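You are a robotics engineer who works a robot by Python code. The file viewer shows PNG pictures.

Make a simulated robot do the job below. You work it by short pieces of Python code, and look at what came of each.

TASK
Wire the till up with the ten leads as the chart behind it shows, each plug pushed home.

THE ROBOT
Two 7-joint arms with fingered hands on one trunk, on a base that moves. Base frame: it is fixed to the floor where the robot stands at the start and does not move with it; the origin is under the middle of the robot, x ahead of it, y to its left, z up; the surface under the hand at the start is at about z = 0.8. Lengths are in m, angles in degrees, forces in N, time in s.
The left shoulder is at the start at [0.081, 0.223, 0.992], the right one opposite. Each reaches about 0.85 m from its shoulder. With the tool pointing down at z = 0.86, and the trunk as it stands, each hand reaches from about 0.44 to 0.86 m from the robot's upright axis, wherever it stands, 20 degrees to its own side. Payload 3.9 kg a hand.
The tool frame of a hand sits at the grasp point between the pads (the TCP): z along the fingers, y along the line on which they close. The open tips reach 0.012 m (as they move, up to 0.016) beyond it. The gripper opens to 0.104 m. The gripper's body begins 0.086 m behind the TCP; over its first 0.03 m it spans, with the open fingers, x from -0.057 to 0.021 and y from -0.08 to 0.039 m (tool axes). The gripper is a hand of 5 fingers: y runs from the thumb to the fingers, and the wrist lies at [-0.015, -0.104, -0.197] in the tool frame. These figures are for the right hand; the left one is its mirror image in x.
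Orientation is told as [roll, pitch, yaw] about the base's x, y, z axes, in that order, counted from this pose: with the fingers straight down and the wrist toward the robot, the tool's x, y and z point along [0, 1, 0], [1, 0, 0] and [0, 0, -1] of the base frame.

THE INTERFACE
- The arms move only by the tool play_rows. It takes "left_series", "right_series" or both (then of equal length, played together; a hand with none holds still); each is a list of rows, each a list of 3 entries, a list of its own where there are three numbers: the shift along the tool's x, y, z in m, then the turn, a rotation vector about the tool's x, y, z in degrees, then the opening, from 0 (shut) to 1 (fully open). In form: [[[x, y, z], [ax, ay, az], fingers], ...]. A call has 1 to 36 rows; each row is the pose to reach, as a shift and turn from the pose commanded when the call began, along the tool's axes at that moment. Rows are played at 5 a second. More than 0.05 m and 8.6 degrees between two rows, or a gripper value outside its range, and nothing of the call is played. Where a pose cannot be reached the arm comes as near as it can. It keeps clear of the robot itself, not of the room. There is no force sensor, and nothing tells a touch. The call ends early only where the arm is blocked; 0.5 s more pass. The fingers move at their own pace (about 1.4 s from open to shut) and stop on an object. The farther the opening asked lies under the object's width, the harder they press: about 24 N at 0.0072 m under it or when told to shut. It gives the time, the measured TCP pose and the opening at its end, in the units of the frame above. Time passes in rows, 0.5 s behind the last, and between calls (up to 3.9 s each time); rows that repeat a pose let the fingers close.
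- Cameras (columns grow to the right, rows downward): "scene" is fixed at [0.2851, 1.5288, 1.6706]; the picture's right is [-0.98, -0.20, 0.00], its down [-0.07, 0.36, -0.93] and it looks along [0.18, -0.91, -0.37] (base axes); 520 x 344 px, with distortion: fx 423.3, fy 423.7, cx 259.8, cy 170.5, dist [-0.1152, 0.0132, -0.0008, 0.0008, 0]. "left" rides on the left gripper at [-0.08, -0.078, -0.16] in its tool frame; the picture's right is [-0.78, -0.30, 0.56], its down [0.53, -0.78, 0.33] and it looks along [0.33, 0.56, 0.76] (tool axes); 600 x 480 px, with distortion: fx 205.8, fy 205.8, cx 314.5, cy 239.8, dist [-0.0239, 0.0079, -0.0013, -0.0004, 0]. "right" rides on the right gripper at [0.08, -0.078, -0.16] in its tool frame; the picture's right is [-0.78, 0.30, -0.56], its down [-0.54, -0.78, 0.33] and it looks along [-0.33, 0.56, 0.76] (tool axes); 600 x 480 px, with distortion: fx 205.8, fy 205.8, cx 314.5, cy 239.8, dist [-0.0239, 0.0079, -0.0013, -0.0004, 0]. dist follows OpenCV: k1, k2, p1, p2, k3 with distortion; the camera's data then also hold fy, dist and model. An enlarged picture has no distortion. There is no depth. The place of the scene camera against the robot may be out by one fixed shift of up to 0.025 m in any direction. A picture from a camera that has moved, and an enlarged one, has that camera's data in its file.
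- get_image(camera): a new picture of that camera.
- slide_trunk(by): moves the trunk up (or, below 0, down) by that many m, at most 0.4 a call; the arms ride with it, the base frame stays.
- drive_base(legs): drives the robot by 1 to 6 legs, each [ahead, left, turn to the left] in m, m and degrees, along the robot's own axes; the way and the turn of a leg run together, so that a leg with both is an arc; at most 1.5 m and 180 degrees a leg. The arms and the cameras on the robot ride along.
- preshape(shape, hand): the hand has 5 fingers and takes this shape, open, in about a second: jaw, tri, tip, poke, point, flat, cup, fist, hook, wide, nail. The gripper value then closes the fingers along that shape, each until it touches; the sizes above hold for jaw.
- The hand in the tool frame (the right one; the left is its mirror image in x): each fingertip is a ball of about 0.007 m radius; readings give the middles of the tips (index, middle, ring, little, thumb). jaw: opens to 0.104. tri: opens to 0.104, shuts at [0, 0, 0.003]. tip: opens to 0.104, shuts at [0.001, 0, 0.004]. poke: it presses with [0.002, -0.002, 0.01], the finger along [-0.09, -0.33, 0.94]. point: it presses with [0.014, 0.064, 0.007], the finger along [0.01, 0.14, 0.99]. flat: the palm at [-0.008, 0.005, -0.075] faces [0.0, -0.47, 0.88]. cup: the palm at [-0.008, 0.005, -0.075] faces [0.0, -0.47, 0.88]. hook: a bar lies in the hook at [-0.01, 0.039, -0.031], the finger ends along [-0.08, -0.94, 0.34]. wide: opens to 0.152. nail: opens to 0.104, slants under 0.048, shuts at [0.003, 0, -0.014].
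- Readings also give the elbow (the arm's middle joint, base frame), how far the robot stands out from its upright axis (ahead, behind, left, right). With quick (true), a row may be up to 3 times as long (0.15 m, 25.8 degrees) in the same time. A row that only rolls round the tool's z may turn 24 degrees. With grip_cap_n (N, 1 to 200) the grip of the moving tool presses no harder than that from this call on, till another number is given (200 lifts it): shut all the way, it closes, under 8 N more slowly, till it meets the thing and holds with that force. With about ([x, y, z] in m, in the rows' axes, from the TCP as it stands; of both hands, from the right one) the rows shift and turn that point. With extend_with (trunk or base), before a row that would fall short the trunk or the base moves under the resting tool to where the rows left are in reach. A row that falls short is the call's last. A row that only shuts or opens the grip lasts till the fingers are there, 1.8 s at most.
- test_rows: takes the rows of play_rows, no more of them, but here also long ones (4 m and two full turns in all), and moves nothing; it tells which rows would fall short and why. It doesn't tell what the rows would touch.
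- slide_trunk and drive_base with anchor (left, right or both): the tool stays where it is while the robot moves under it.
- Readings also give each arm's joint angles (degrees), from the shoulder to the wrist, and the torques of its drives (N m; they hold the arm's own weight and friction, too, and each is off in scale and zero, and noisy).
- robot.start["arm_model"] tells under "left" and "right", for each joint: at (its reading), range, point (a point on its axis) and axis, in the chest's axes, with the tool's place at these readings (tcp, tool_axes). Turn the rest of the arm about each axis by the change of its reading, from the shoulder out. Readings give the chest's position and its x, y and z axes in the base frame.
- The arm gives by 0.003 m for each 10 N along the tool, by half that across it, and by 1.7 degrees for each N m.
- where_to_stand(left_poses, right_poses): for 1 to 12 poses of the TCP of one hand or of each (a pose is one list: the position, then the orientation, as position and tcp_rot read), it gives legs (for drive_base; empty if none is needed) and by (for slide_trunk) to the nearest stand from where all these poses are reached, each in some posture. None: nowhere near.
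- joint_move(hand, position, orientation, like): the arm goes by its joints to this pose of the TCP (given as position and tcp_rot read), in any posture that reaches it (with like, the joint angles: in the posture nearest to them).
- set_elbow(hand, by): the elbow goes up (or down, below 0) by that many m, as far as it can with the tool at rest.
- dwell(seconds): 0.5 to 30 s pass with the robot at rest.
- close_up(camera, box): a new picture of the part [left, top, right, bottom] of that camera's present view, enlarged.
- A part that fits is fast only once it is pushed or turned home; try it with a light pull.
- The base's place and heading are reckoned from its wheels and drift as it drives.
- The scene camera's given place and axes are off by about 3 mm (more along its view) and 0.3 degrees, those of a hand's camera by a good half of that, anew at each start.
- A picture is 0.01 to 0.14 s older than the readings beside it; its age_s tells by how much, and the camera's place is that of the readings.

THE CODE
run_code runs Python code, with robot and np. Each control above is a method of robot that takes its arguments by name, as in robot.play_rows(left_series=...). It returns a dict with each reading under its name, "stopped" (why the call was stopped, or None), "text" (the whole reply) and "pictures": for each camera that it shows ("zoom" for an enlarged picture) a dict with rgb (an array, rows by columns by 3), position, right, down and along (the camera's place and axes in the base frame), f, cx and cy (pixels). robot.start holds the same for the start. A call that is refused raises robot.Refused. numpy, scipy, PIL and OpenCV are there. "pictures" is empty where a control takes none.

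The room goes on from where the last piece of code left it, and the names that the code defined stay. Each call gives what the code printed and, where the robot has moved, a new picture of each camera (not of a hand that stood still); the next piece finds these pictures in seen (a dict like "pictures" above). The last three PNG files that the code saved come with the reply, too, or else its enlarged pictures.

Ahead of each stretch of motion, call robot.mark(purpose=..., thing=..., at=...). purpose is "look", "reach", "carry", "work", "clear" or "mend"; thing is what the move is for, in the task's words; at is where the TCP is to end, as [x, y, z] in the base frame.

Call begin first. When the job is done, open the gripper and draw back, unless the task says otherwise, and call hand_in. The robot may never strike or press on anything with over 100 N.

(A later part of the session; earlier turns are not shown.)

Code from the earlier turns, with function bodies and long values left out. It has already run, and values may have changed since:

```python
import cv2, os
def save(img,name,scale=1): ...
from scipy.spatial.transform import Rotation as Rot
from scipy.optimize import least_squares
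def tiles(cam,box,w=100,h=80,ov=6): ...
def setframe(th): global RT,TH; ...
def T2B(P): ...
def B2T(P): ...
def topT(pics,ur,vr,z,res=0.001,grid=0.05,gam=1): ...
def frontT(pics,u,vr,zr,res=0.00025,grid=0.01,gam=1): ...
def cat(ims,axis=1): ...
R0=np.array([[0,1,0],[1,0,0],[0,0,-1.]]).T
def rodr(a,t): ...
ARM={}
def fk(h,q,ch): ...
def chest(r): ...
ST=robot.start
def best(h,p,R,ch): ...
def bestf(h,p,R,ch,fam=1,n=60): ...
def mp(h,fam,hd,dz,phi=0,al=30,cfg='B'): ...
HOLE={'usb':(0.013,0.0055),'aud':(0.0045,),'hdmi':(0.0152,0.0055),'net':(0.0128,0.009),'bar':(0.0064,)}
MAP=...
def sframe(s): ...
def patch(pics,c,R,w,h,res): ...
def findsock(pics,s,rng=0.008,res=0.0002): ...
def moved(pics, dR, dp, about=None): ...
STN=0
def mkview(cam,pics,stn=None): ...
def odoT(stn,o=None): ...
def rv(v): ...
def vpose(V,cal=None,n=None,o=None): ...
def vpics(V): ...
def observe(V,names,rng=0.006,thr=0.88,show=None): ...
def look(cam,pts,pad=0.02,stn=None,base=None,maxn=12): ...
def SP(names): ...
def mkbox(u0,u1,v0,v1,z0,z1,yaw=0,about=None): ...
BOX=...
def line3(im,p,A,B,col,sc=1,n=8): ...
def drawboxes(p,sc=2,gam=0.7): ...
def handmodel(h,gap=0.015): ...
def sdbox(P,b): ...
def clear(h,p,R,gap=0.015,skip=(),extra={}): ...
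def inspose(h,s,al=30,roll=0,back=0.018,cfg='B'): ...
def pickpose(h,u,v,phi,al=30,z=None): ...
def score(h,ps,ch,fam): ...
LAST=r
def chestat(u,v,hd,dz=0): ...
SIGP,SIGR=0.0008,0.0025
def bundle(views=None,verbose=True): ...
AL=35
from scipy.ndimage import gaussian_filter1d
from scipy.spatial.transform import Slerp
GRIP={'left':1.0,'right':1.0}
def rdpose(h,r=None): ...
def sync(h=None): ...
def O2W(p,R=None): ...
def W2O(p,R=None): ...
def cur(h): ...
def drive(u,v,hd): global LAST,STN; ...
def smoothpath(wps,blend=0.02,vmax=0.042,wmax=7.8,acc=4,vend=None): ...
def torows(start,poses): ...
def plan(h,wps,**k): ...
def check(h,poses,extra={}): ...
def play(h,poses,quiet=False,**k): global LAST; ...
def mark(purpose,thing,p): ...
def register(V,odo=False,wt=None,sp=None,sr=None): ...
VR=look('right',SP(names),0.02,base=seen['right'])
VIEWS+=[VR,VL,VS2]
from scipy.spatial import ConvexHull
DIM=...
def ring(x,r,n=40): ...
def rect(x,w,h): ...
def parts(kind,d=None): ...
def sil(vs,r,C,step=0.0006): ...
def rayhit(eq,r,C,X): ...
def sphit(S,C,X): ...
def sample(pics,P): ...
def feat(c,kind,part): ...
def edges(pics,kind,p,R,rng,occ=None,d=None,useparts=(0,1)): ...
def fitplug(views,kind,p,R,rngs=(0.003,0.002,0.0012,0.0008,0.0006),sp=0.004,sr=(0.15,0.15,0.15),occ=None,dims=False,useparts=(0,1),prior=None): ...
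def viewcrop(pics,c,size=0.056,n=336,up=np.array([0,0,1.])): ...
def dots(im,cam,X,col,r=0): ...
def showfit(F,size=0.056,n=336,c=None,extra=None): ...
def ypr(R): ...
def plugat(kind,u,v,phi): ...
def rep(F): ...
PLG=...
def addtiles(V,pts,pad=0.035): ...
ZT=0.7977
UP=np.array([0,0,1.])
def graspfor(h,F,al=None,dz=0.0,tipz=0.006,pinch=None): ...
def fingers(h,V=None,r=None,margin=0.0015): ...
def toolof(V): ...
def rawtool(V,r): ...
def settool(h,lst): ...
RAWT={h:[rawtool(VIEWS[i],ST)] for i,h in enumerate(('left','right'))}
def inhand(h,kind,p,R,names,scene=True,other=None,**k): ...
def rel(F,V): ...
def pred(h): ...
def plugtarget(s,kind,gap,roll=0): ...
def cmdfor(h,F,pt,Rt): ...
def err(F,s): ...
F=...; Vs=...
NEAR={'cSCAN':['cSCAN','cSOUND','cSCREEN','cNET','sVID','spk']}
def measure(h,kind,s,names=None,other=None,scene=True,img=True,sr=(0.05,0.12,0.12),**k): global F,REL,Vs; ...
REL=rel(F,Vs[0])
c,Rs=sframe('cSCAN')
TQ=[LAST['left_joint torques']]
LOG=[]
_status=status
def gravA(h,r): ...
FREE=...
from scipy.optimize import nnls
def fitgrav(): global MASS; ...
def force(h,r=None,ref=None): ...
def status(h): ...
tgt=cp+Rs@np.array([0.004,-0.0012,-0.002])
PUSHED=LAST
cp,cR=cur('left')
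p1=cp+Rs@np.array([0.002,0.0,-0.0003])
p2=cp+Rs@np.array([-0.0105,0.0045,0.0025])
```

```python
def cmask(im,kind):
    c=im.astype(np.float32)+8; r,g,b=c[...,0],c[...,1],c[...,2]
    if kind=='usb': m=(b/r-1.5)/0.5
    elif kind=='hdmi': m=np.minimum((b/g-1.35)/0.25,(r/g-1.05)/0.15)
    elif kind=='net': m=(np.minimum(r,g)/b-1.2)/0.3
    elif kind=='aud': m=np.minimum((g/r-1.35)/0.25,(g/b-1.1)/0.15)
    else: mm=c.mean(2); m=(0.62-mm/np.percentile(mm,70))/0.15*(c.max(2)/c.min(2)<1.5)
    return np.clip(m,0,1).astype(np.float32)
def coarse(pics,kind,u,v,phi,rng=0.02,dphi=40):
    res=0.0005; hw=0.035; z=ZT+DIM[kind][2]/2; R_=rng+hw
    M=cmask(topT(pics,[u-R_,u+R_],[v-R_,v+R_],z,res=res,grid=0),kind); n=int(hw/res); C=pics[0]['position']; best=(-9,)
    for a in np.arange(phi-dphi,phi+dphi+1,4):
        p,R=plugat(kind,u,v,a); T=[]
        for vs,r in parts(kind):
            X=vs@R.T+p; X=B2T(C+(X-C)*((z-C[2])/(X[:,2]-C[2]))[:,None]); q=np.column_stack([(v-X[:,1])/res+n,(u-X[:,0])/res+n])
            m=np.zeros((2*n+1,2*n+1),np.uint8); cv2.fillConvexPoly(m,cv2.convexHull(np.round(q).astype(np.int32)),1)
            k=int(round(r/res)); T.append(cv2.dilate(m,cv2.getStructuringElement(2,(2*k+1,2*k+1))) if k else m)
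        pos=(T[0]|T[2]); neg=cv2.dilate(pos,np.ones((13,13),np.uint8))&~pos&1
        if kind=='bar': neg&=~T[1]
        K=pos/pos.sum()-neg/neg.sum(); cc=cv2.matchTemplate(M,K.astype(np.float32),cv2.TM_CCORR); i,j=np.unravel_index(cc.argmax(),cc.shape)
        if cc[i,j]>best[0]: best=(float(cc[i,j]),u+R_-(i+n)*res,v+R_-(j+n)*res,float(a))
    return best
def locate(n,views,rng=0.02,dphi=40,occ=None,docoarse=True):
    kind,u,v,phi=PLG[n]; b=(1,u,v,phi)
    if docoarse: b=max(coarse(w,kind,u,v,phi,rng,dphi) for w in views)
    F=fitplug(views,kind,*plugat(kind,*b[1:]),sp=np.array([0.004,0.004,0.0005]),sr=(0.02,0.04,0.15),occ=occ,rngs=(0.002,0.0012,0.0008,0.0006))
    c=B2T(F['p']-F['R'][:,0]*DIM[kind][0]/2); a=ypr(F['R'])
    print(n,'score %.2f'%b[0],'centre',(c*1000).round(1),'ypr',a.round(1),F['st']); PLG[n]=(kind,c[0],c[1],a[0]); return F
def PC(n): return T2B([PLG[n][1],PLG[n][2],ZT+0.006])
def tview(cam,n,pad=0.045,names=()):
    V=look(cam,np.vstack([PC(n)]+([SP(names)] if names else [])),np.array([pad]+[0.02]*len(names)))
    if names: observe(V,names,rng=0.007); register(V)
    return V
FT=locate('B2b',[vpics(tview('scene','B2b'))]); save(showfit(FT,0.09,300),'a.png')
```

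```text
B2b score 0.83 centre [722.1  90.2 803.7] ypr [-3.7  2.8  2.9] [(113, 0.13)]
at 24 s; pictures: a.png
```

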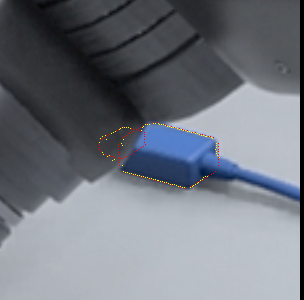

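```python
for r in (PUSHED,LAST): print(r['left_joint angles'],r['chest position'],r['chest axes'][0],r['robot x, y, heading'],r['left_position'],fk('left',r['left_joint angles'],chest(r))[0].round(4),r['left_joint torques'])
def opening(kind,extra=0.008): return (DIM[kind][1]+extra)/0.104
def release(h,kind,thing,extra=0.008):
    cp,cR=cur(h); mark('clear',thing,cp-cR[:,2]*0.04); play(h,[(cp,cR,opening(kind,extra))])
def reach(h,n,thing,via=None,al=None,up=0.025,extra=0.008,go=True,first=True,blend=0.03):
    kind,u,v,phi=PLG[n]; p,R=plugat(kind,u,v,phi); gp,gR=graspfor(h,dict(p=p,R=R),al,dz=0.0012,tipz=0.0045); cp,cR=cur(h); g=opening(kind,extra)
    w=[(cp-cR[:,2]*0.02+UP*0.02,cR,GRIP[h])] if first else []
    w+=via or []
    w+=[(gp+UP*(up+0.03),gR,g),(gp+UP*up,gR,g)]
    poses=plan(h,w,blend=blend); t=check(h,poses)
    if go and 'every row' in t['text']: mark('reach',thing,gp); play(h,poses); return True
    return poses
release('left','usb','plug in the computer SCANNER socket'); REF=LAST
print('force when pushed',force('left',PUSHED,REF),'pull',force('left',LOG[-2][1],REF))
measure('left','usb','cSCAN',useparts=(0,),rngs=(0.005,0.003,0.002,0.0012,0.0008,0.0006))
PLG['B2b']=('usb',0.7205,0.0895,0)
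```

```text
[55.2, 82.1, -71.6, 87.5, 30.8, -69.2, 146.7] [0.0457, -0.0973, 1.1262] [0.7994, -0.5956, -0.0792] [0.0488, -0.1035, -36.5] [0.8197, 0.1801, 0.8287] [0.818  0.1811 0.8303] [10.85, 3.57, 10.29, 0.71, -1.62, 2.52, 0.06]
[54.5, 83.6, -71.5, 89.3, 30.6, -68.4, 147.4] [0.0489, -0.0978, 1.126] [0.7983, -0.5967, -0.082] [0.0491, -0.1036, -36.6] [0.817, 0.18, 0.8292] [0.816  0.1815 0.8308] [7.25, 7.81, 7.3, 0.57, -0.72, 0.03, -0.09]
left t 25.3 at [743.4 385.7 830.8] err [-1.2  0.3  0.8] [ 0.1  0.1 -0. ] gap 26.9 idx [-0.2 19.7  4. ] th [  0.1 -20.4   2.6] q [54, 84, -72, 90, 31, -68, 148] 
   F [ 1.9  0.7 -2.4]
force when pushed (array([13.8, -4.4, -1.9]), array([-0.1,  0.2,  0.5, -0.1,  0.1,  0.1, -0.1])) pull (array([-2.2, -3.1,  1.4]), array([-0.2,  0.1,  0.1,  0. , -0. ,  0. ,  0. ]))
own ['cSOUND', 'cSCREEN', 'cNET', 'sVID', 'spk'] ([-2.7, -1.7, 0.2], [0.04, -0.04, 0.13], 0.07)
  vs cSCAN tip [ 8.53 -0.18  0.57] face -0.5 ypr [ 2.4 -0.6 -1.8] sd [0.08 0.12 0.29] [1.3 0.7 0.4] [(153, 0.03), (22, 0.27)]
  in hand [-13.6   4.9  18.6] actual-cmd [-3.2 -2.3 -0.6]
at 25 s; pictures: scene, left, a.png
```

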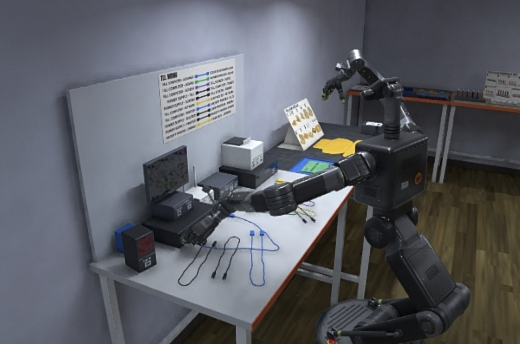

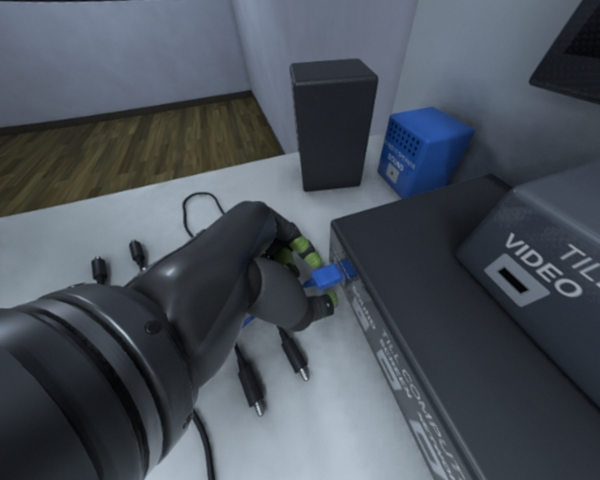

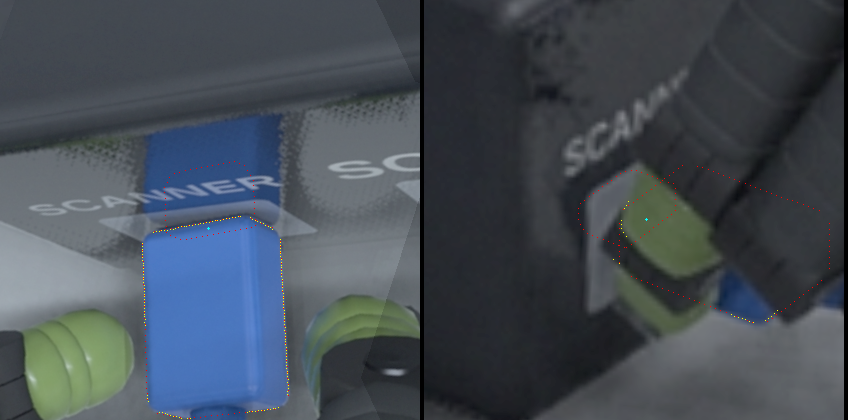

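```python
cp,cR=cur('left')
ok=reach('left','B2b','second plug of the blue scanner lead',via=[(T2B([0.70,0.27,0.89]),cR)])
def preview(h,n,names,scene=True,**k):
    global FT,VP
    tp=cur(h)[0]; VP=look(h,np.vstack([PC(n),SP(names)]),np.array([0.03]+[0.02]*len(names))); RAWT[h].append(rawtool(VP,LAST)); settool(h,RAWT[h][-12:])
    ob=observe(VP,names,rng=0.008); print(list(ob),register(VP))
    vs=[vpics(VP)]+([vpics(look('scene',PC(n),0.03))] if scene else [])
    FT=locate(n,vs,occ=fingers(h,VP),**{'docoarse':False,**k}); return showfit(FT,0.08,360)
def homecheck(s,kind=None,cams=('scene',),names=()):
    kind=kind or MAP[s][4]; p,R=plugtarget(s,kind,-DIM[kind][3]); vs=[]
    for c in cams:
        V=look(c,np.vstack([p-R[:,0]*0.008]+([SP(names)] if names and c!='scene' else [])),0.025)
        if names and c!='scene': observe(V,names); register(V)
        vs.append(vpics(V))
    F=fitplug(vs,kind,p,R,sp=np.array([0.004,0.0003,0.0003]),sr=(0.03,0.05,0.05),useparts=(0,),rngs=(0.002,0.0012,0.0008)); err(F,s)
    return cat([viewcrop(v,p-R[:,0]*0.006,0.05,360)[0] for v in vs])
if ok is True:
    a=preview('left','B2b',['cPOW','cPRN','cNET','rNET','rPOW']); save(cat([a,homecheck('cSCAN')]),'a.png')
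```

```text
13 rows; min clear ((8.4, 'comp', 'index'), 0) | every row is in reach
left fingertips at the last pose, as now bent (base frame): [[0.718, -0.079, 0.833], [0.676, -0.093, 0.872], [0.658, -0.091, 0.868], [0.644, -0.088, 0.867], [0.707, -0.118, 0.834]]
left t 28.4 at [713.9  89.2 834.1] err [-0.9 -0.3 -0.8] [ 0.2 -0.1 -0.3] gap 26.9 idx [-0.2 19.7  4. ] th [  0.1 -20.4   2.6] q [62, 50, -70, 100, 25, -111, 163] 
   F [ 1.7 -0.4 -2.1]
['cPOW', 'cPRN', 'cNET', 'rNET', 'rPOW'] ([-2.5, -1.0, -1.1], [-0.06, 0.02, 0.11], 0.09)
B2b score 1.00 centre [722.6  89.5 803.3] ypr [0.6 0.6 1.8] [(184, 0.03), (128, 0.17)]
  vs cSCAN tip [ 8.05 -0.05 -0.24] face -0.9 ypr [ 0.6  2.7 -3.3] sd [0.2  0.29 0.2 ] [0.8 0.6 0.9] [(123, 0.1)]
at 28 s; pictures: scene, left, a.png
```

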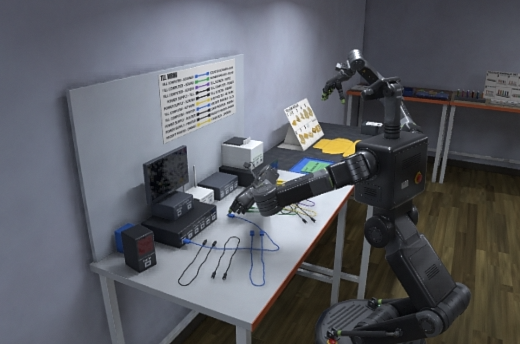

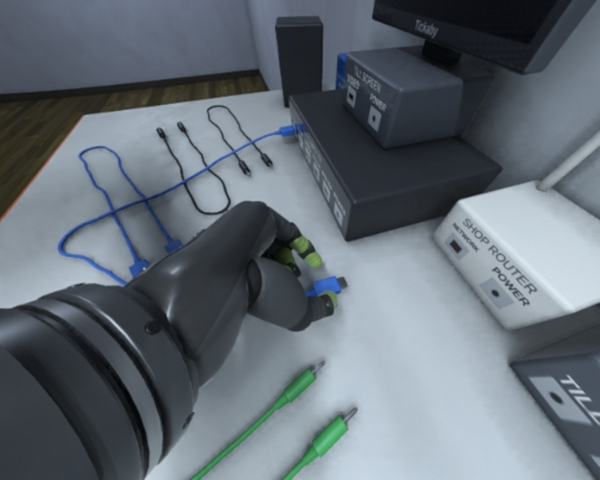

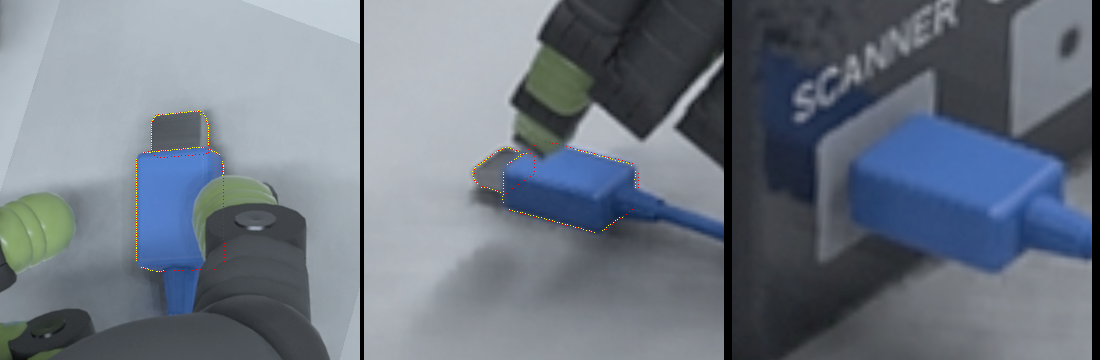

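```python
def grasp(h,names,al=None,dz=0.0012,pinch=None,scene=True,cap=None):
    global F,Vs,REL
    gp,gR=graspfor(h,FT,al,dz=dz,tipz=0.0045,pinch=pinch); tp,tR=toolof(VP); cp,cR=cur(h); D=gR@tR.T; tgt=gp+D@(cp-tp); R=D@cR
    w=[(tgt+UP*0.012,R),(tgt,R)] if np.linalg.norm((tgt-cp)[:2])>0.004 else [(tgt,R)]
    play(h,plan(h,w,vmax=0.015,wmax=6,acc=1.5,blend=0.006)+[(tgt,R,0.0)],**({'grip_cap_n':cap} if cap else {}))
    Vs=inhand(h,FT['kind'],FT['p'],FT['R'],names,scene=scene)
    F=fitplug([vpics(v) for v in Vs],FT['kind'],FT['p'],FT['R'],occ=fingers(h,Vs[0]),sp=np.array([0.003,0.003,0.001]),sr=(0.04,0.08,0.15)); rep(F); REL=rel(F,Vs[0])
    print('  in hand',(REL[0]*1000).round(1),'tool z',round(toolof(Vs[0])[0][2]*1000,1)); return showfit(F,0.06,360)
def carry(h,s,kind,thing,via=(),lift=0.04,gap=0.005,roll=0,back=0.03,above=0.04,go=True,vmax=0.035,Rt=None,blend=0.025):
    pt,Rp=plugtarget(s,kind,gap,roll); tp_,tR_=cmdfor(h,F,pt,Rp if Rt is None else Rt); cp,cR=cur(h); d=sframe(s)[1][:,0]
    w=[(cp+UP*lift-F['R'][:,0]*lift*0.2,cR)]; n=len(via); sl=Slerp([0,1],Rot.from_matrix([cR,tR_]))
    for i,x in enumerate(via): w.append((T2B(x[:3]),sl(x[3] if len(x)>3 else (i+1)/(n+1)).as_matrix()))
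    w+=[(tp_+UP*above-d*back,tR_),(tp_-d*0.012+UP*0.002,tR_),(tp_,tR_)]
    poses=plan(h,w,blend=blend,vmax=vmax); t=check(h,poses)
    if go and 'every row' in t['text']: mark('carry',thing,tp_); play(h,poses); return True
    return poses
NEAR['scan']=['scan','spk','cSOUND','cSCREEN','cNET','sVID']
a=grasp('left',['cPOW','cPRN','cNET','rNET','rPOW'])
if abs(REL[0][1])<0.006 and LAST['left_finger_gap']>0.007:
    ok=carry('left','scan','usb','second plug of the blue scanner lead',via=[(0.68,0.17,0.94),(0.70,0.48,0.94)],lift=0.05)
    if ok is True: measure('left','usb','scan',img=False); a=cat([a,showfit(F,0.06,360,extra=SP(['scan']))])
save(a,'a.png')
```

```text
left t 30.2 at [719.   89.9 813.2] err [ 0.5 -1.5  2.5] [-0.  -0.  -0.1] gap 13.0 idx [-0.2 14.4  4. ] th [ -1.1 -16.1   4.5] q [60, 49, -70, 96, 23, -109, 164] 
   F [ 0.8 -0.1 -4.8]
own ['cPOW', 'cPRN', 'cNET', 'rNET', 'rPOW'] ([-0.9, -1.9, -0.8], [0.02, 0.06, 0.01], 0.07)
usb [735.8  89.9 803.1] ypr [-0.3  0.7  1.1] sd [0.04 0.03 0.08] [0.8 0.3 0.2] [(152, 0.03), (77, 0.13)] [25.7 17.5 10.9  9.  12.   4.5]
  in hand [-10.5   1.4  17.5] tool z 811.4
23 rows; min clear ((10.8, 'table', 'index'), 0) | every row is in reach
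left fingertips at the last pose, as now bent (base frame): [[0.886, 0.386, 0.826], [0.845, 0.387, 0.863], [0.827, 0.393, 0.86], [0.814, 0.398, 0.858], [0.872, 0.359, 0.827]]
left t 36.0 at [753.1 588.7 830.4] err [-0.6  0.4  1.6] [-0.1  0.1 -0.1] gap 15.1 idx [-2.1 12.6  3.7] th [ -2.3 -14.5   3.2] q [53, 85, -77, 46, 74, -24, 94] 
   F [ 0.9  1.1 -1.6]
own ['spk'] ([-1.0, -0.7, -0.7], [0.04, 0.05, -0.11], 0.04)
  vs scan tip [-3.78  2.69 -0.43] face -12.7 ypr [ 3.6 -4.5 -5.5] sd [0.09 0.06 0.22] [1.5 0.4 0.3] [(149, 0.04), (7, 0.21)]
  in hand [-11.4   2.4  18.1] actual-cmd [-1.5 -1.6 -0.2]
at 36 s; pictures: scene, left, a.png
```

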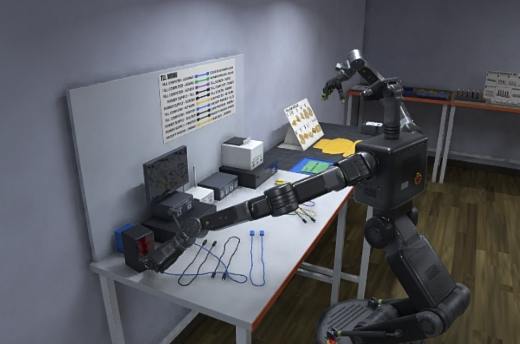

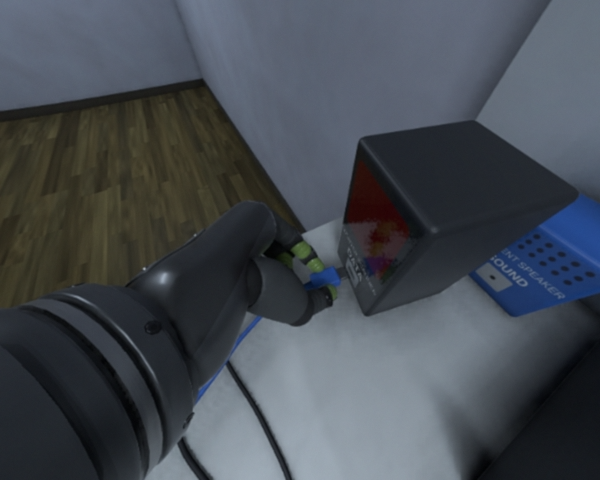

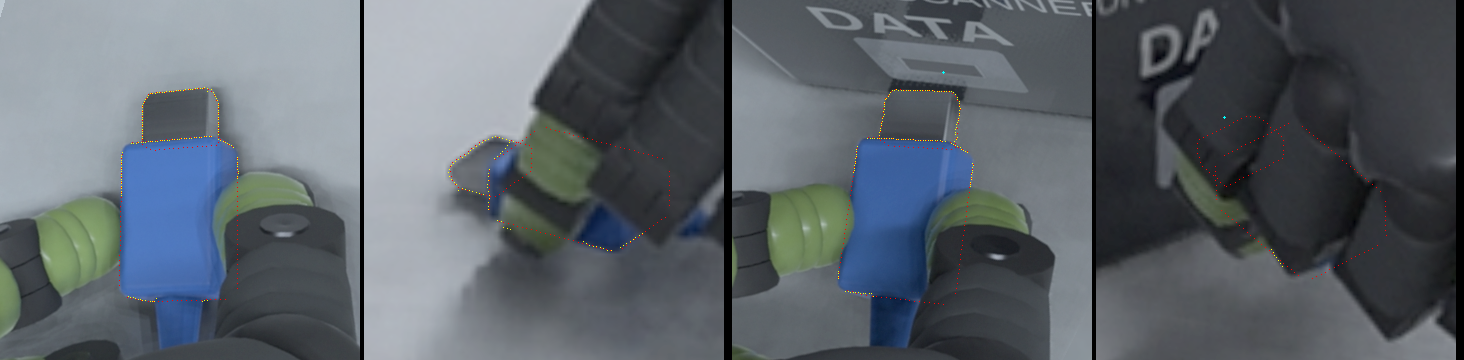

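```python
def plateedges(V,s,rng,occ=None,plug=None):
    pics=vpics(V); c,Rs=sframe(s); C=pics[0]['position']; H=HOLE[MAP[s][4]]; X=[];Tn=[]
    def seg(a,b,n):
        for t in np.linspace(0,1,n): X.append(a+(b-a)*t); Tn.append((b-a)/np.linalg.norm(b-a))
    y,z=Rs[:,1],Rs[:,2]; w,hh=PLATE
    for sg in(-1,1):
        seg(c+sg*z*hh-y*0.011,c+sg*z*hh+y*0.011,22); seg(c+sg*y*w-z*0.008,c+sg*y*w+z*0.008,10)
    X=np.array(X);Tn=np.array(Tn); n=np.cross(Tn,X-C); n/=np.linalg.norm(n,axis=1)[:,None]; n*=np.sign(((X-c)*n).sum(1))[:,None]
    ok=~sphit(occ,C,X)
    if plug is not None:
        for vs,r in parts(plug['kind'])[:2]: ok&=~np.isfinite(rayhit(ConvexHull(vs).equations,r+0.0006,plug['R'].T@(C-plug['p']),(X-plug['p'])@plug['R']))
    px=np.linalg.norm(c-C)/max(q['f'] for q in pics); st=px/4; m=int((rng+3*px)/st); ts=np.arange(-m,m+1)*st; acc=0
    for o in(-1,0,1):
        cc,dn=sample(pics,(X+Tn*o*0.0003)[:,None,:]+ts[None,:,None]*n[:,None,:]); ok&=dn; acc=acc+np.nan_to_num(cc).mean(2)/3
    g=gaussian_filter1d(acc,2.5,axis=1,order=1,mode='nearest')*4*(1 if s[0]=='r' or s[:2]=='pr' else -1)
    sc=g*np.exp(-0.5*(ts/rng)**2)*((g>=np.roll(g,1,1))&(g>=np.roll(g,-1,1)))*(np.abs(ts)<rng+px); i=np.clip(sc.argmax(1),1,len(ts)-2); ii=np.arange(len(i)); g0,g1,g2=g[ii,i-1],g[ii,i],g[ii,i+1]
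    dt=ts[i]+st*np.clip(0.5*(g0-g2)/(g0-2*g1+g2-1e-9),-1,1); ok&=g1>1.0
    p,R=vpose(V); Y=X+dt[:,None]*n; nn=np.cross(Tn,Y-C); nn/=np.linalg.norm(nn,axis=1)[:,None]
    return X[ok],(nn@R)[ok],Y[ok],np.clip(g1[ok]/4,0.3,1)
PLATE=[0.0131,0.0101]
def register2(V,ss,occ=None,plug=None,rngs=(0.002,0.001,0.0005)):
    ks=list(V['obs']); PB=SP(ks) if ks else np.zeros((0,3)); D=np.array([V['obs'][s] for s in ks]).reshape(-1,3)
    for rng in rngs:
        E=[plateedges(V,s,rng,occ,plug) for s in ss]; X=np.vstack([e[0] for e in E]); N=np.vstack([e[1] for e in E]); W=np.concatenate([e[3] for e in E])
        def f(x):
            p,R=vpose(V,None,x); d=(PB-p)@R; L=np.linalg.norm(d,axis=1)[:,None]; e=(d/L-D)*L; r=(((X-p)@R)*N).sum(1); V['res']=(np.linalg.norm(e,axis=1)*1000).round(2); V['pres']=r
            z=r*W/0.00015; c=max(1,rng*2000)
            return np.concatenate([(e/0.00015).ravel(),0.6*np.sign(z)*c*np.sqrt(np.log1p((z/c)**2)),x[:3]/0.002,x[3:6]/SIGR])
        so=least_squares(f,V['n'],x_scale=0.001); f(so.x); V['n']=so.x
    V['PY']=np.vstack([e[2] for e in E]); sd=np.sqrt(np.diag(np.linalg.inv(so.jac.T@so.jac)))
    return (V['n'][:3]*1000).round(1).tolist(),np.degrees(V['n'][3:]).round(2).tolist(),'holes',V['res'].tolist(),'edges',len(X),round(float(np.median(np.abs(V['pres'])))*1000,3)
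V=Vs[0]; print(register2(V,['scan','spk'],fingers('left',V),F))
tp,tR=toolof(V)
for sr0 in (0.03,0.15):
    F=fitplug([vpics(V)],'usb',tp+tR@REL[0],tR@REL[1],occ=fingers('left',V),sr=(sr0,0.15,0.15),prior=(F['p'],sframe('scan')[1])); err(F,'scan'); print((rel(F,V)[0]*1000).round(1))
save(showfit(F,0.06,900,c=F['p']+F['R'][:,0]*0.001,extra=V['PY']),'a.png')
```

```text
([-2.5, -0.6, -0.4], [-0.11, -0.04, 0.05], 'holes', [0.19], 'edges', 118, 0.048)
  vs scan tip [-5.15  2.05  0.19] face -14.1 ypr [ 3.9 -4.4 -3.6] sd [0.18 0.1  0.41] [1.2 0.5 0.3] [(150, 0.05)]
[-11.4   2.3  17.9]
  vs scan tip [-5.12  2.09  0.17] face -14.1 ypr [ 3.7 -4.8 -7.2] sd [0.17 0.1  0.39] [1.7 0.5 0.3] [(148, 0.03)]
[-11.4   2.4  18. ]
at 36 s; pictures: a.png
```

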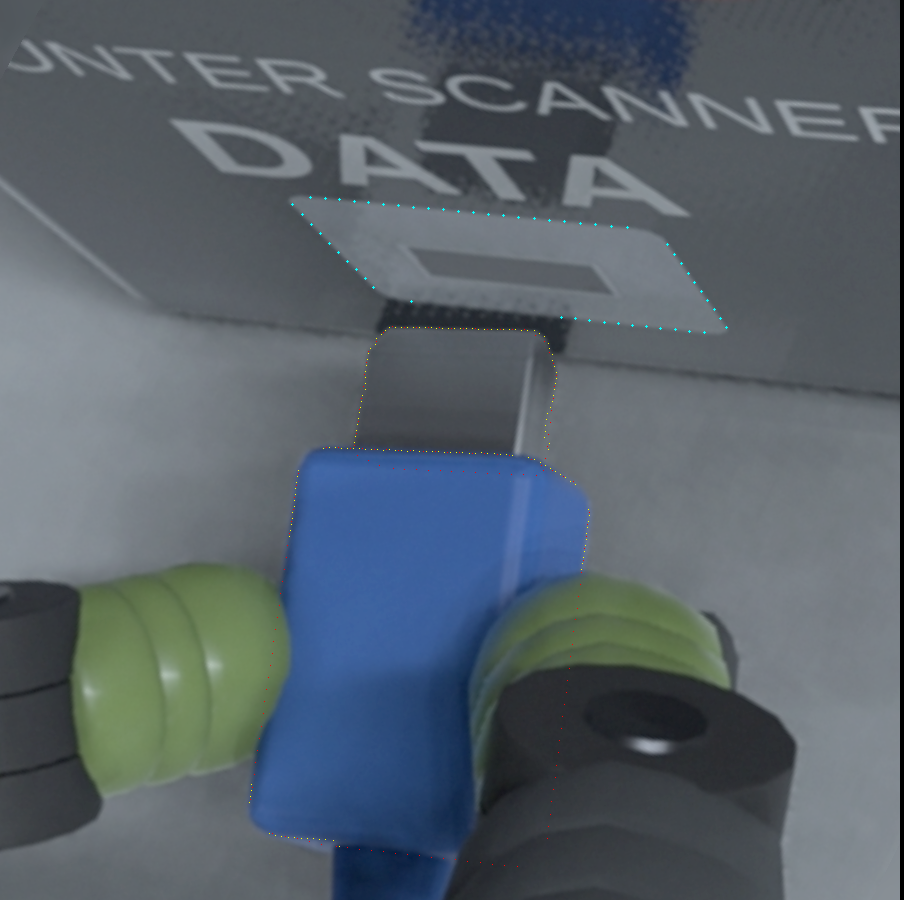

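```python
DONE={'cSCAN'}; HIST=[]
def regview(cam,p,names,h=None,plug=None,base=None):
    names=[s for s in names if s not in DONE]
    V=look(cam,np.vstack([p]+([SP(names)] if names else [])),0.022,base=base); RAWT[cam].append(rawtool(V,LAST)); settool(cam,RAWT[cam][-12:])
    if cam in LASTN and LASTN[cam][0]==STN: V['n']=LASTN[cam][1].copy()
    observe(V,names,rng=0.007,thr=0.85); register(V,sp=0.002) if V['obs'] else None
    return V,names
LASTN={}
def measure(h,kind,s,names=None,other=None,scene=True,img=True,sr=(0.06,0.12,0.12),size=0.06,n=420,**k):
    global F,Vs,REL
    p,R=pred(h); V,names=regview(h,p-R[:,0]*0.004,names or NEAR[s]); Vs=[V]
    for it in range(2):
        tp,tR=toolof(V); G=dict(kind=kind,p=tp+tR@REL[0],R=tR@REL[1]); occ=fingers(h,V)
        rg=register2(V,[x for x in names if x==s or x in V['obs']],occ,G,rngs=(0.002,0.001,0.0005) if it==0 else (0.0005,))
    print('  own',list(V['obs']),rg); LASTN[h]=(STN,V['n'].copy())
    if scene: Vs.append(look('scene',p-R[:,0]*0.006,0.022))
    if other:
        Vo,nn=regview(other,p-R[:,0]*0.004,names); print('  other',list(Vo['obs']),register2(Vo,[x for x in nn if x==s or x in Vo['obs']],occ,G)); Vs.append(Vo)
    tp,tR=toolof(V); F=fitplug([vpics(V)],kind,tp+tR@REL[0],tR@REL[1],occ=fingers(h,V),sr=sr,sp=0.002,**k); e=err(F,s)
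    if len(Vs)>1:
        k2={**k,'rngs':(0.0015,0.001,0.0006)}
        F=fitplug([vpics(v) for v in Vs],kind,F['p'],F['R'],occ=fingers(h,V),sr=sr,sp=0.002,prior=(tp+tR@REL[0],tR@REL[1]),**k2); e=err(F,s)
    REL=rel(F,V); HIST.append((s,LAST,F,Vs))
    print('  in hand',(REL[0]*1000).round(1),'actual-cmd',(B2T(tp-cur(h)[0])*1000).round(1))
    if img: save(showfit(F,size,n,c=F['p']+F['R'][:,0]*0.003,extra=np.vstack([SP([s]),V['PY']])),'a.png')
    return e
def align(h,s,kind,gap=0.0015,roll=0,Rt=None):
    pt,Rp=plugtarget(s,kind,gap,roll)
    if Rt is None and kind in('bar','aud'):
        a=F['R'][:,0]; b=Rp[:,0]; Rp=rv(np.cross(a,b))@F['R']
    tp_,tR_=cmdfor(h,F,pt,Rp); return plan(h,[(tp_,tR_)],vmax=0.008,wmax=4,acc=1)
F['R']=F['R']@rodr(np.array([1.,0,0]),np.radians(1.5)); REL=rel(F,V); LASTN['left']=(STN,V['n'].copy())
mark('work','second plug of the blue scanner lead',inspose('left','scan',AL)[0])
play('left',align('left','scan','usb'))
measure('left','usb','scan',scene=False,n=600)
```

```text
left t 37.0 at [756.1 586.6 832.1] err [-1.5  0.6  1.3] [-0.4  0.1  0. ] gap 15.2 idx [-2.1 12.6  3.7] th [ -0.3 -14.4   3.1] q [55, 84, -77, 47, 65, -27, 95] 
   F [ 3.9  3.2 -3.5]
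  own ['spk'] ([-1.9, -0.5, -0.7], [-0.05, 0.03, 0.02], 'holes', [0.2], 'edges', 114, 0.06)
  vs scan tip [-1.82 -1.18 -0.28] face -10.8 ypr [-2.2  1.2  0.3] sd [0.16 0.14 0.38] [1.6 0.5 0.3] [(153, 0.03)]
  in hand [-10.8   1.6  17.8] actual-cmd [-2.8 -1.8  0.2]
at 37 s; pictures: scene, left, a.png
```

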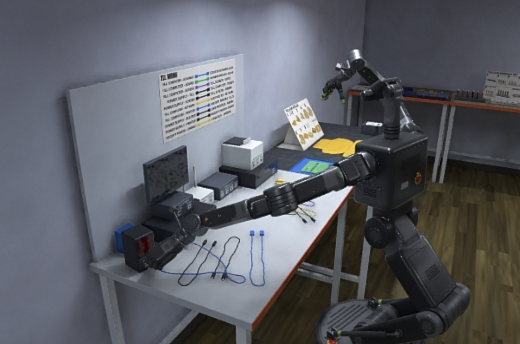

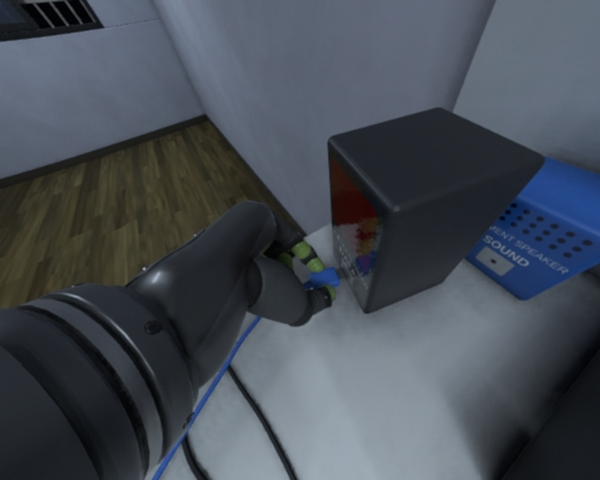

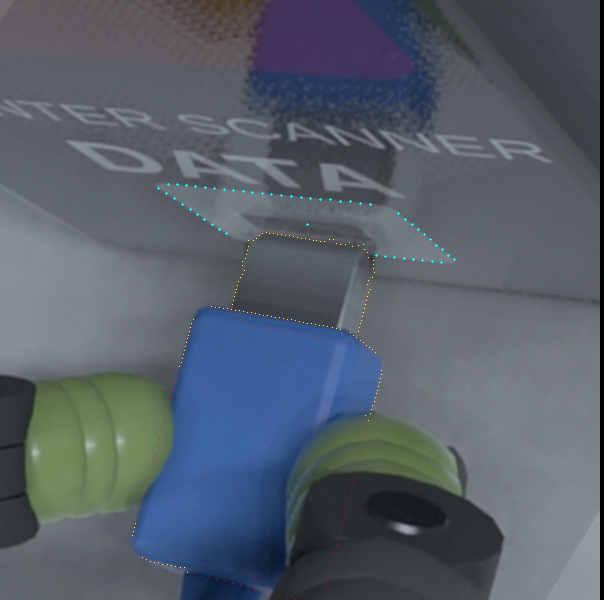

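```python
def feed(h,s,kind,depth=0.003,k=1.0,kr=0.7,roll=0):
    c,Rs=sframe(s); l=DIM[kind][3]; tip=F['p']+F['R'][:,0]*l; e=Rs.T@(tip-c); cp,cR=cur(h)
    w=np.cross(F['R'][:,0],Rs[:,0]) if kind in('bar','aud') else Rot.from_matrix(Rs@F['R'].T).as_rotvec()
    D=rv(w*kr); p1=tip+D@(cp-tip)-Rs@np.array([0,e[1],e[2]])*k; R1=D@cR; d=depth-e[0]; n=max(1,int(np.ceil(d/0.0025)))
    pre=max(0,-e[0]-0.002)
    rows=[(p1+Rs[:,0]*pre*0.6,R1,0)]+([(p1+Rs[:,0]*pre,R1,0)] if pre>0.001 or np.hypot(e[1],e[2])>0.001 else [])
    n=max(1,int(np.ceil((d-pre)/0.0025))); rows+=[(p1+Rs[:,0]*(pre+(d-pre)*(i+1)/n),R1,0) for i in range(n)]
    return rows
play('left',feed('left','scan','usb',k=0.85))
measure('left','usb','scan',scene=False,n=600,useparts=(0,))
```

```text
left t 38.0 at [760.8 585.8 831.3] err [-1.4  0.5  0.6] [-0.1  0.2  0.2] gap 15.2 idx [-2.1 12.6  3.7] th [  0.2 -14.    3.1] q [55, 83, -76, 46, 62, -28, 98] 
   F [ 4.7  1.8 -3.3]
  own ['spk'] ([-2.5, -0.2, 0.3], [-0.05, 0.04, -0.07], 'holes', [0.2], 'edges', 103, 0.074)
  vs scan tip [ 0.82 -0.33 -0.53] face -8.2 ypr [-1.9  2.3  1. ] sd [0.21 0.22 0.57] [1.8 0.8 0.4] [(83, 0.02)]
  in hand [-9.9  1.2 18. ] actual-cmd [-4.1 -1.3  0.7]
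at 38 s; pictures: scene, left, a.png
```

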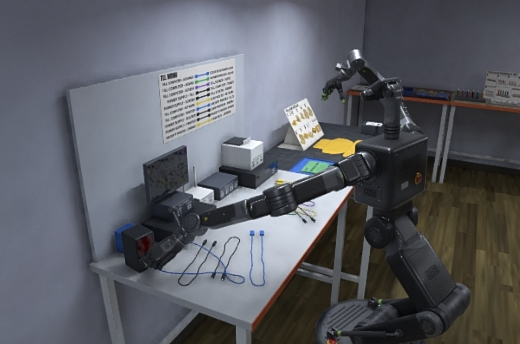

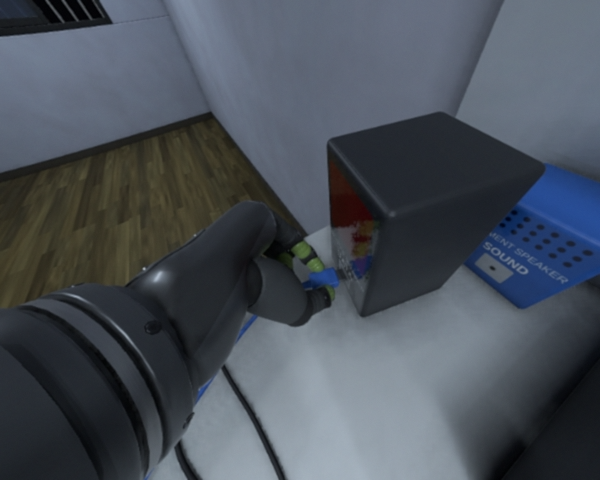

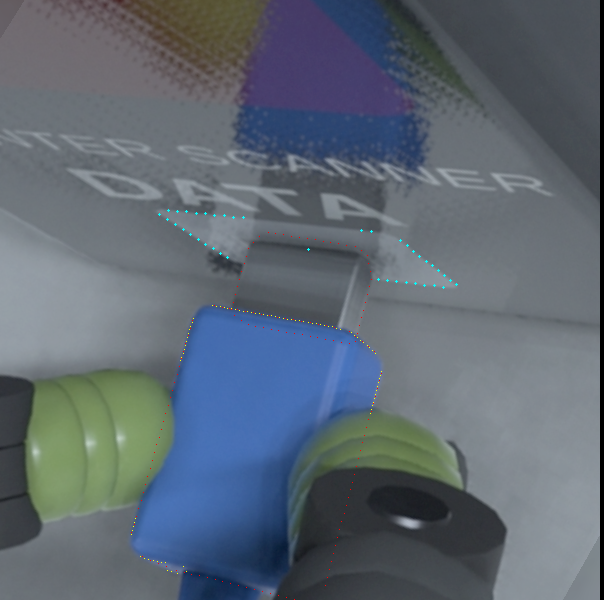

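```python
def nudge(h,s,d,n=None,rot=None):
    c,Rs=sframe(s); cp,cR=cur(h); d=np.array(d)*1e-3; n=n or max(1,int(np.ceil(np.linalg.norm(d)/0.0025)))
    return [(cp+Rs@d*(i+1)/n,cR if rot is None else rv(Rs@np.radians(rot)*(i+1)/n)@cR,0) for i in range(n)]
play('left',nudge('left','scan',[6,-1.0,0.0]))
measure('left','usb','scan',scene=False,n=600,useparts=(0,))
```

```text
left t 39.0 at [765.7 583.7 831.3] err [-2.1  0.8  0.6] [-0.2  0.3  0.2] gap 14.0 idx [-2.1 12.6  3.7] th [  0.  -14.6   1.7] q [56, 82, -76, 44, 63, -28, 96] 
   F [ 3.5 -0.3 -1. ]
  own ['spk'] ([-2.1, -0.7, -1.4], [-0.05, 0.04, 0.06], 'holes', [0.2], 'edges', 72, 0.068)
  vs scan tip [ 6.42 -1.12 -0.34] face -2.5 ypr [-1.9  4.4  1.4] sd [0.2  0.22 0.57] [1.6 0.8 0.4] [(80, 0.01)]
  in hand [-9.7  1.2 17.5] actual-cmd [-3.9 -1.1  0.9]
at 39 s; pictures: scene, left, a.png
```

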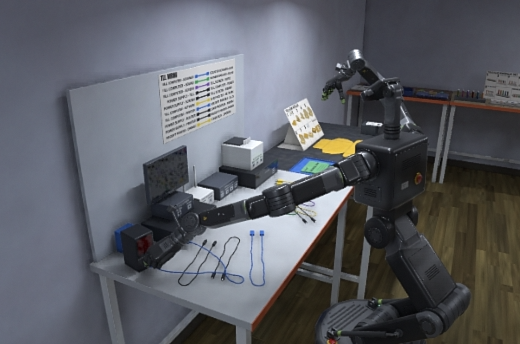

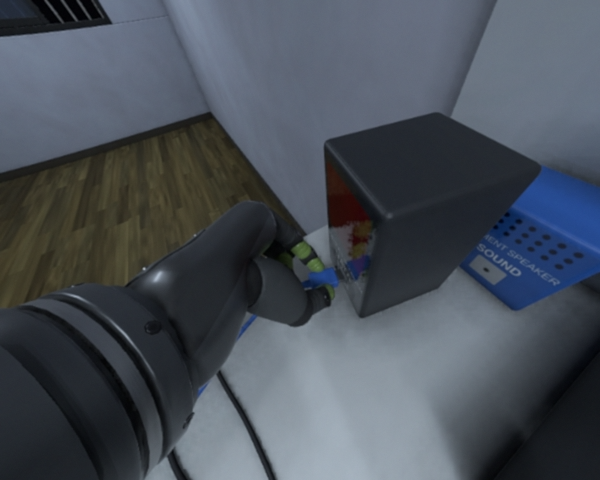

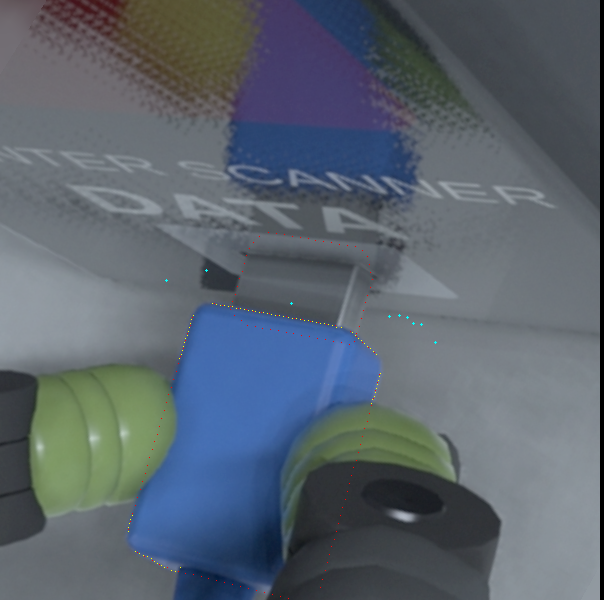

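```python
pS=vpics(mkview('scene',tiles('scene',[60,230,520,344],w=172,h=114,ov=6)))
pR=vpics(dict(VR,pics=[VR['pics'][-1]])); pR0=vpics(dict(VIEWS[4],pics=[VIEWS[4]['pics'][-1]])); pL0=vpics(dict(VIEWS[3],pics=[VIEWS[3]['pics'][-1]]))
save(cat([topT(pR0,[-0.2,0.6],[-0.6,0.5],0.25,res=0.002,grid=0.1,gam=0.6),topT(pR,[-0.2,0.6],[-0.7,0.4],0.25,res=0.002,grid=0.1,gam=0.6)]),'a.png')
save(cat([frontT(pS,0.345,[0.4,0.8],[0.4,0.85],res=0.001,grid=0.05,gam=0.6),topT(pS,[0.25,1.0],[0.0,0.7],0.8,res=0.001)]),'b.png')
print(LAST['stands out'],LAST['chest position'],LAST['trunk travel left (down, up)'])
```

```text
[0.515, 0.398, 0.914, 0.47] [0.0471, -0.0983, 1.1271] [-0.243, 0.148]
at 39 s; pictures: a.png, b.png
```

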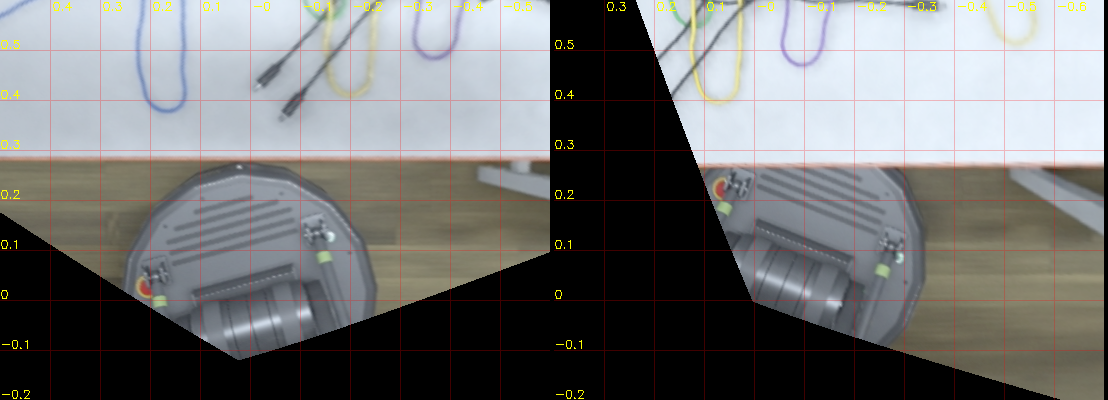

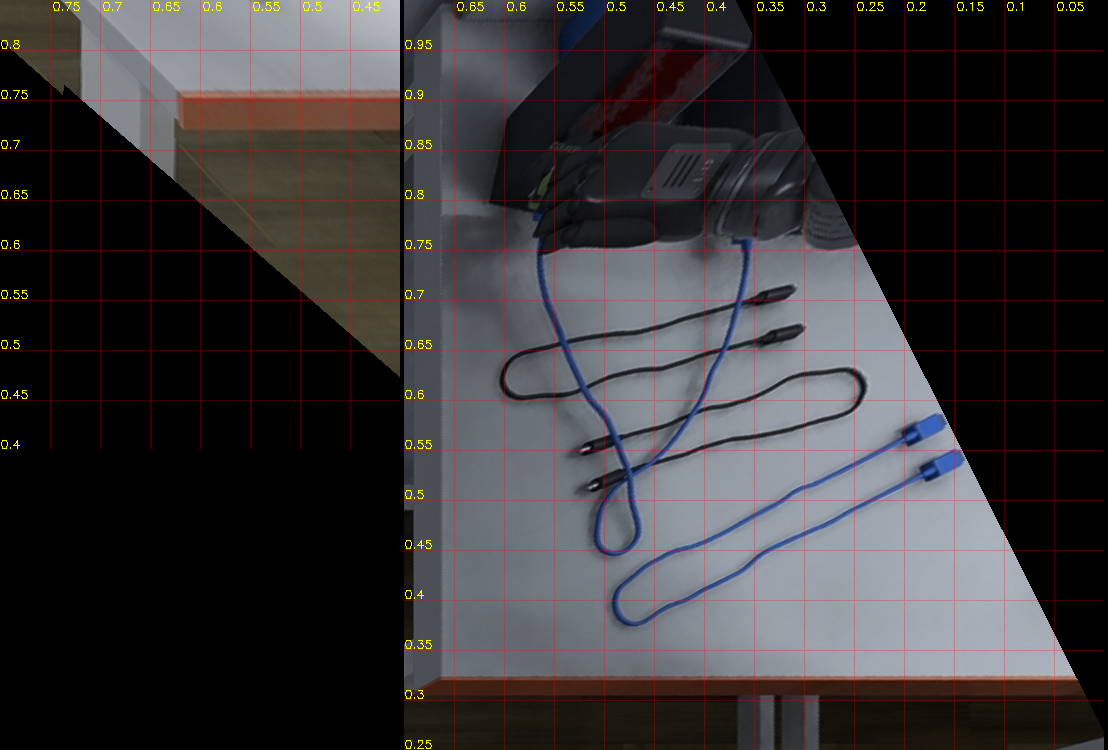

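```python
MAP['scan'][0]+=0.004*np.cos(np.radians(13.5)); MAP['scan'][1]-=0.004*np.sin(np.radians(13.5))
def scanbox():
    m=MAP['scan']; BOX['scanner']=mkbox(m[0],m[0]+0.086,m[1]-0.038,m[1]+0.038,ZT,0.936,m[3],(m[0],m[1]))
scanbox()
for k,(du,dv) in dict(comp=(0.002,0),stand=(0.002,0),router=(0.003,0),psu=(0.003,0),speaker=(0.003,0.001)).items(): BOX[k]=(BOX[k][0]+[du,dv,0],)+BOX[k][1:]
def spheres(h,p,R,gap=0.015):
    S,N=handmodel(h,gap); return np.column_stack([p+S[:,:3]@R.T,S[:,3]]),N
def ssd(A,B): return np.linalg.norm(A[:,None,:3]-B[None,:,:3],axis=2)-A[:,None,3]-B[None,:,3]
def armsph(h,q,ch):
    p,R,pts,axs=fk(h,q,ch); return np.vstack([np.column_stack([np.linspace(pts[1],pts[3],6),np.full(6,0.06)]),np.column_stack([np.linspace(pts[3],pts[5],7),np.linspace(0.07,0.05,7)])])
Lp,LR=cur('left'); dS=sframe('scan')[1][:,0]
LS=np.vstack([spheres('left',Lp+dS*x,LR)[0] for x in(-0.005,0.012)])
cS,RS=sframe('scan'); cands=[]
for px,py in((0.043,0),(0.06,0),(0.06,-0.012)):
  top_=cS+RS@np.array([px,py,0]); top_[2]=0.936+0.007
  for tilt in(0,15,25,35,45):
    for az in (range(0,360,20) if tilt else [0]):
      for yaw in range(-60,181,15):
        Rz=RT@Rot.from_euler('z',yaw,degrees=True).as_matrix()@R0
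        R=rodr(RT@np.array([np.sin(np.radians(az)),-np.cos(np.radians(az)),0]),np.radians(tilt))@Rz  # fingers point toward azimuth az
        p=top_-R[:,2]*0.004; S,N=spheres('right',p,R,0.0); d=ssd(S,LS).min()
        if d<0.015: continue
        c=[x for x in clear('right',p,R,0.0,skip=('scanner',))][0]
        if c[0]<15: continue
        W=B2T(p+R@ARM['right']['Wt']); cands.append((float(np.linalg.norm(W-[0.33,0.12,1.125])),px,py,tilt,az,yaw,round(d*1000),c[0],W.round(2).tolist(),p,R))
cands.sort(key=lambda x:x[0])
for t in (0,15,25,35,45):
    for x in [c for c in cands if c[3]==t][:4]: print(x[:9])
save(np.zeros((8,8,3)),'a.png')
```

```text
(0.5663159325284415, 0.06, -0.012, 0, 0, 30, 21, 67.9, [0.76, 0.49, 1.14])
(0.5664187069210042, 0.043, 0, 0, 0, 30, 19, 82.3, [0.75, 0.5, 1.14])
(0.5685478495451814, 0.043, 0, 0, 0, 45, 22, 83.7, [0.77, 0.48, 1.14])
(0.5694502227284679, 0.06, -0.012, 0, 0, 45, 27, 64.1, [0.78, 0.47, 1.14])
(0.5471787292967751, 0.06, -0.012, 15, 80, 60, 17, 32.1, [0.8, 0.41, 1.11])
(0.5478184233406967, 0.06, -0.012, 15, 100, 45, 23, 39.7, [0.79, 0.42, 1.12])
(0.5557489579708969, 0.06, 0, 15, 80, 60, 15, 30.0, [0.8, 0.42, 1.11])
(0.5566048808167252, 0.06, 0, 15, 100, 45, 22, 39.0, [0.79, 0.43, 1.12])
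(0.5380054852373213, 0.06, -0.012, 25, 100, 45, 26, 33.0, [0.79, 0.39, 1.09])
(0.5463726559598003, 0.06, 0, 25, 100, 45, 22, 31.2, [0.8, 0.4, 1.09])
(0.5489770728734117, 0.043, 0, 25, 100, 60, 17, 24.2, [0.8, 0.4, 1.09])
(0.5538975565120733, 0.043, 0, 25, 120, 30, 17, 41.9, [0.79, 0.43, 1.12])
(0.5221060091349831, 0.06, -0.012, 35, 100, 30, 18, 38.1, [0.78, 0.38, 1.08])
(0.5325017697097065, 0.06, -0.012, 35, 100, 45, 23, 28.0, [0.8, 0.37, 1.07])
(0.53947253128961, 0.06, -0.012, 35, 60, 90, 17, 19.9, [0.81, 0.36, 1.06])
(0.5404638373449919, 0.06, 0, 35, 100, 45, 19, 26.4, [0.8, 0.38, 1.07])
(0.5185227656273699, 0.06, -0.012, 45, 100, 30, 28, 29.2, [0.78, 0.36, 1.05])
(0.5264884847059087, 0.06, 0, 45, 100, 30, 21, 35.3, [0.79, 0.37, 1.05])
(0.5316095758337823, 0.06, -0.012, 45, 100, 45, 24, 20.4, [0.8, 0.35, 1.03])
(0.5352426967040829, 0.043, 0, 45, 80, 75, 17, 17.8, [0.8, 0.35, 1.01])
at 39 s; pictures: a.png
```

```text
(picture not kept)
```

```python
def bracepose(px,py,tilt,az,yaw):
    cS,RS=sframe('scan'); t=cS+RS@np.array([px,py,0]); t[2]=0.936+0.007
    R=rodr(RT@np.array([np.sin(np.radians(az)),-np.cos(np.radians(az)),0]),np.radians(tilt))@RT@Rot.from_euler('z',yaw,degrees=True).as_matrix()@R0
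    return t-R[:,2]*0.004,R
BP=bracepose(0.048,-0.003,8,100,40); print(ssd(spheres('right',*BP,0)[0],LS).min(),clear('right',*BP,0,skip=('scanner',))[0])
rr=[]
for u in(0.12,0.15,0.18,0.2):
  for v in np.arange(0.1,0.36,0.025):
    for hd in(0,10,20,30,40,50):
        if np.hypot(0.34-u,0.6-v)<0.31: continue
        ch=chestat(u,v,hd); bl,dl=bestf('left',Lp+dS*0.01,LR,ch,-1); br,dr=bestf('right',*BP,ch,1)
        if bl is None or br is None: continue
        aa=ssd(armsph('left',bl[0],ch),armsph('right',br[0],ch)).min()
        rr.append((round(min(bl[2],br[2],(0.625-dl)*1000,(0.625-dr)*1000,aa*1000)),u,round(float(v),3),hd,bl[0].round().astype(int).tolist(),br[0].round().astype(int).tolist(),round(dl,3),round(dr,3),round(aa,3)))
for x in sorted(rr)[::-1][:10]: print(x)
```

```text
0.013768753607932518 (69.9, 'mon', 'wrist')
(31, 0.2, 0.25, 30, [76, 8, -88, 69, 23, -74, 128], [104, 13, -110, 55, -92, 43, -139], np.float64(0.542), np.float64(0.577), np.float64(0.103))
(30, 0.2, 0.225, 30, [79, 10, -92, 68, 26, -70, 129], [102, 8, -108, 47, -90, 44, -142], np.float64(0.545), np.float64(0.594), np.float64(0.103))
(28, 0.2, 0.275, 30, [77, 5, -90, 69, 23, -76, 131], [103, 19, -105, 62, -98, 46, -136], np.float64(0.541), np.float64(0.56), np.float64(0.103))
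(26, 0.2, 0.3, 30, [78, 3, -92, 69, 24, -78, 133], [104, 24, -106, 68, -100, 45, -135], np.float64(0.541), np.float64(0.545), np.float64(0.103))
(26, 0.18, 0.25, 30, [79, 4, -91, 62, 26, -70, 128], [102, 12, -107, 48, -89, 44, -146], np.float64(0.562), np.float64(0.592), np.float64(0.102))
(25, 0.2, 0.3, 20, [77, 17, -90, 81, 23, -84, 138], [102, 7, -105, 52, -90, 44, -147], np.float64(0.505), np.float64(0.584), np.float64(0.102))
(25, 0.18, 0.275, 30, [79, 2, -93, 62, 26, -72, 130], [104, 17, -109, 56, -91, 43, -143], np.float64(0.561), np.float64(0.576), np.float64(0.103))
(22, 0.2, 0.275, 20, [76, 20, -88, 81, 22, -82, 135], [101, 1, -104, 44, -89, 45, -150], np.float64(0.505), np.float64(0.599), np.float64(0.1))
(22, 0.18, 0.3, 30, [77, -1, -89, 62, 23, -75, 129], [105, 21, -110, 62, -92, 42, -141], np.float64(0.561), np.float64(0.561), np.float64(0.103))
(20, 0.2, 0.175, 40, [80, -3, -92, 49, 30, -57, 118], [102, 15, -106, 49, -97, 47, -137], np.float64(0.59), np.float64(0.59), np.float64(0.103))
at 39 s; pictures: none, as the robot has not moved
```

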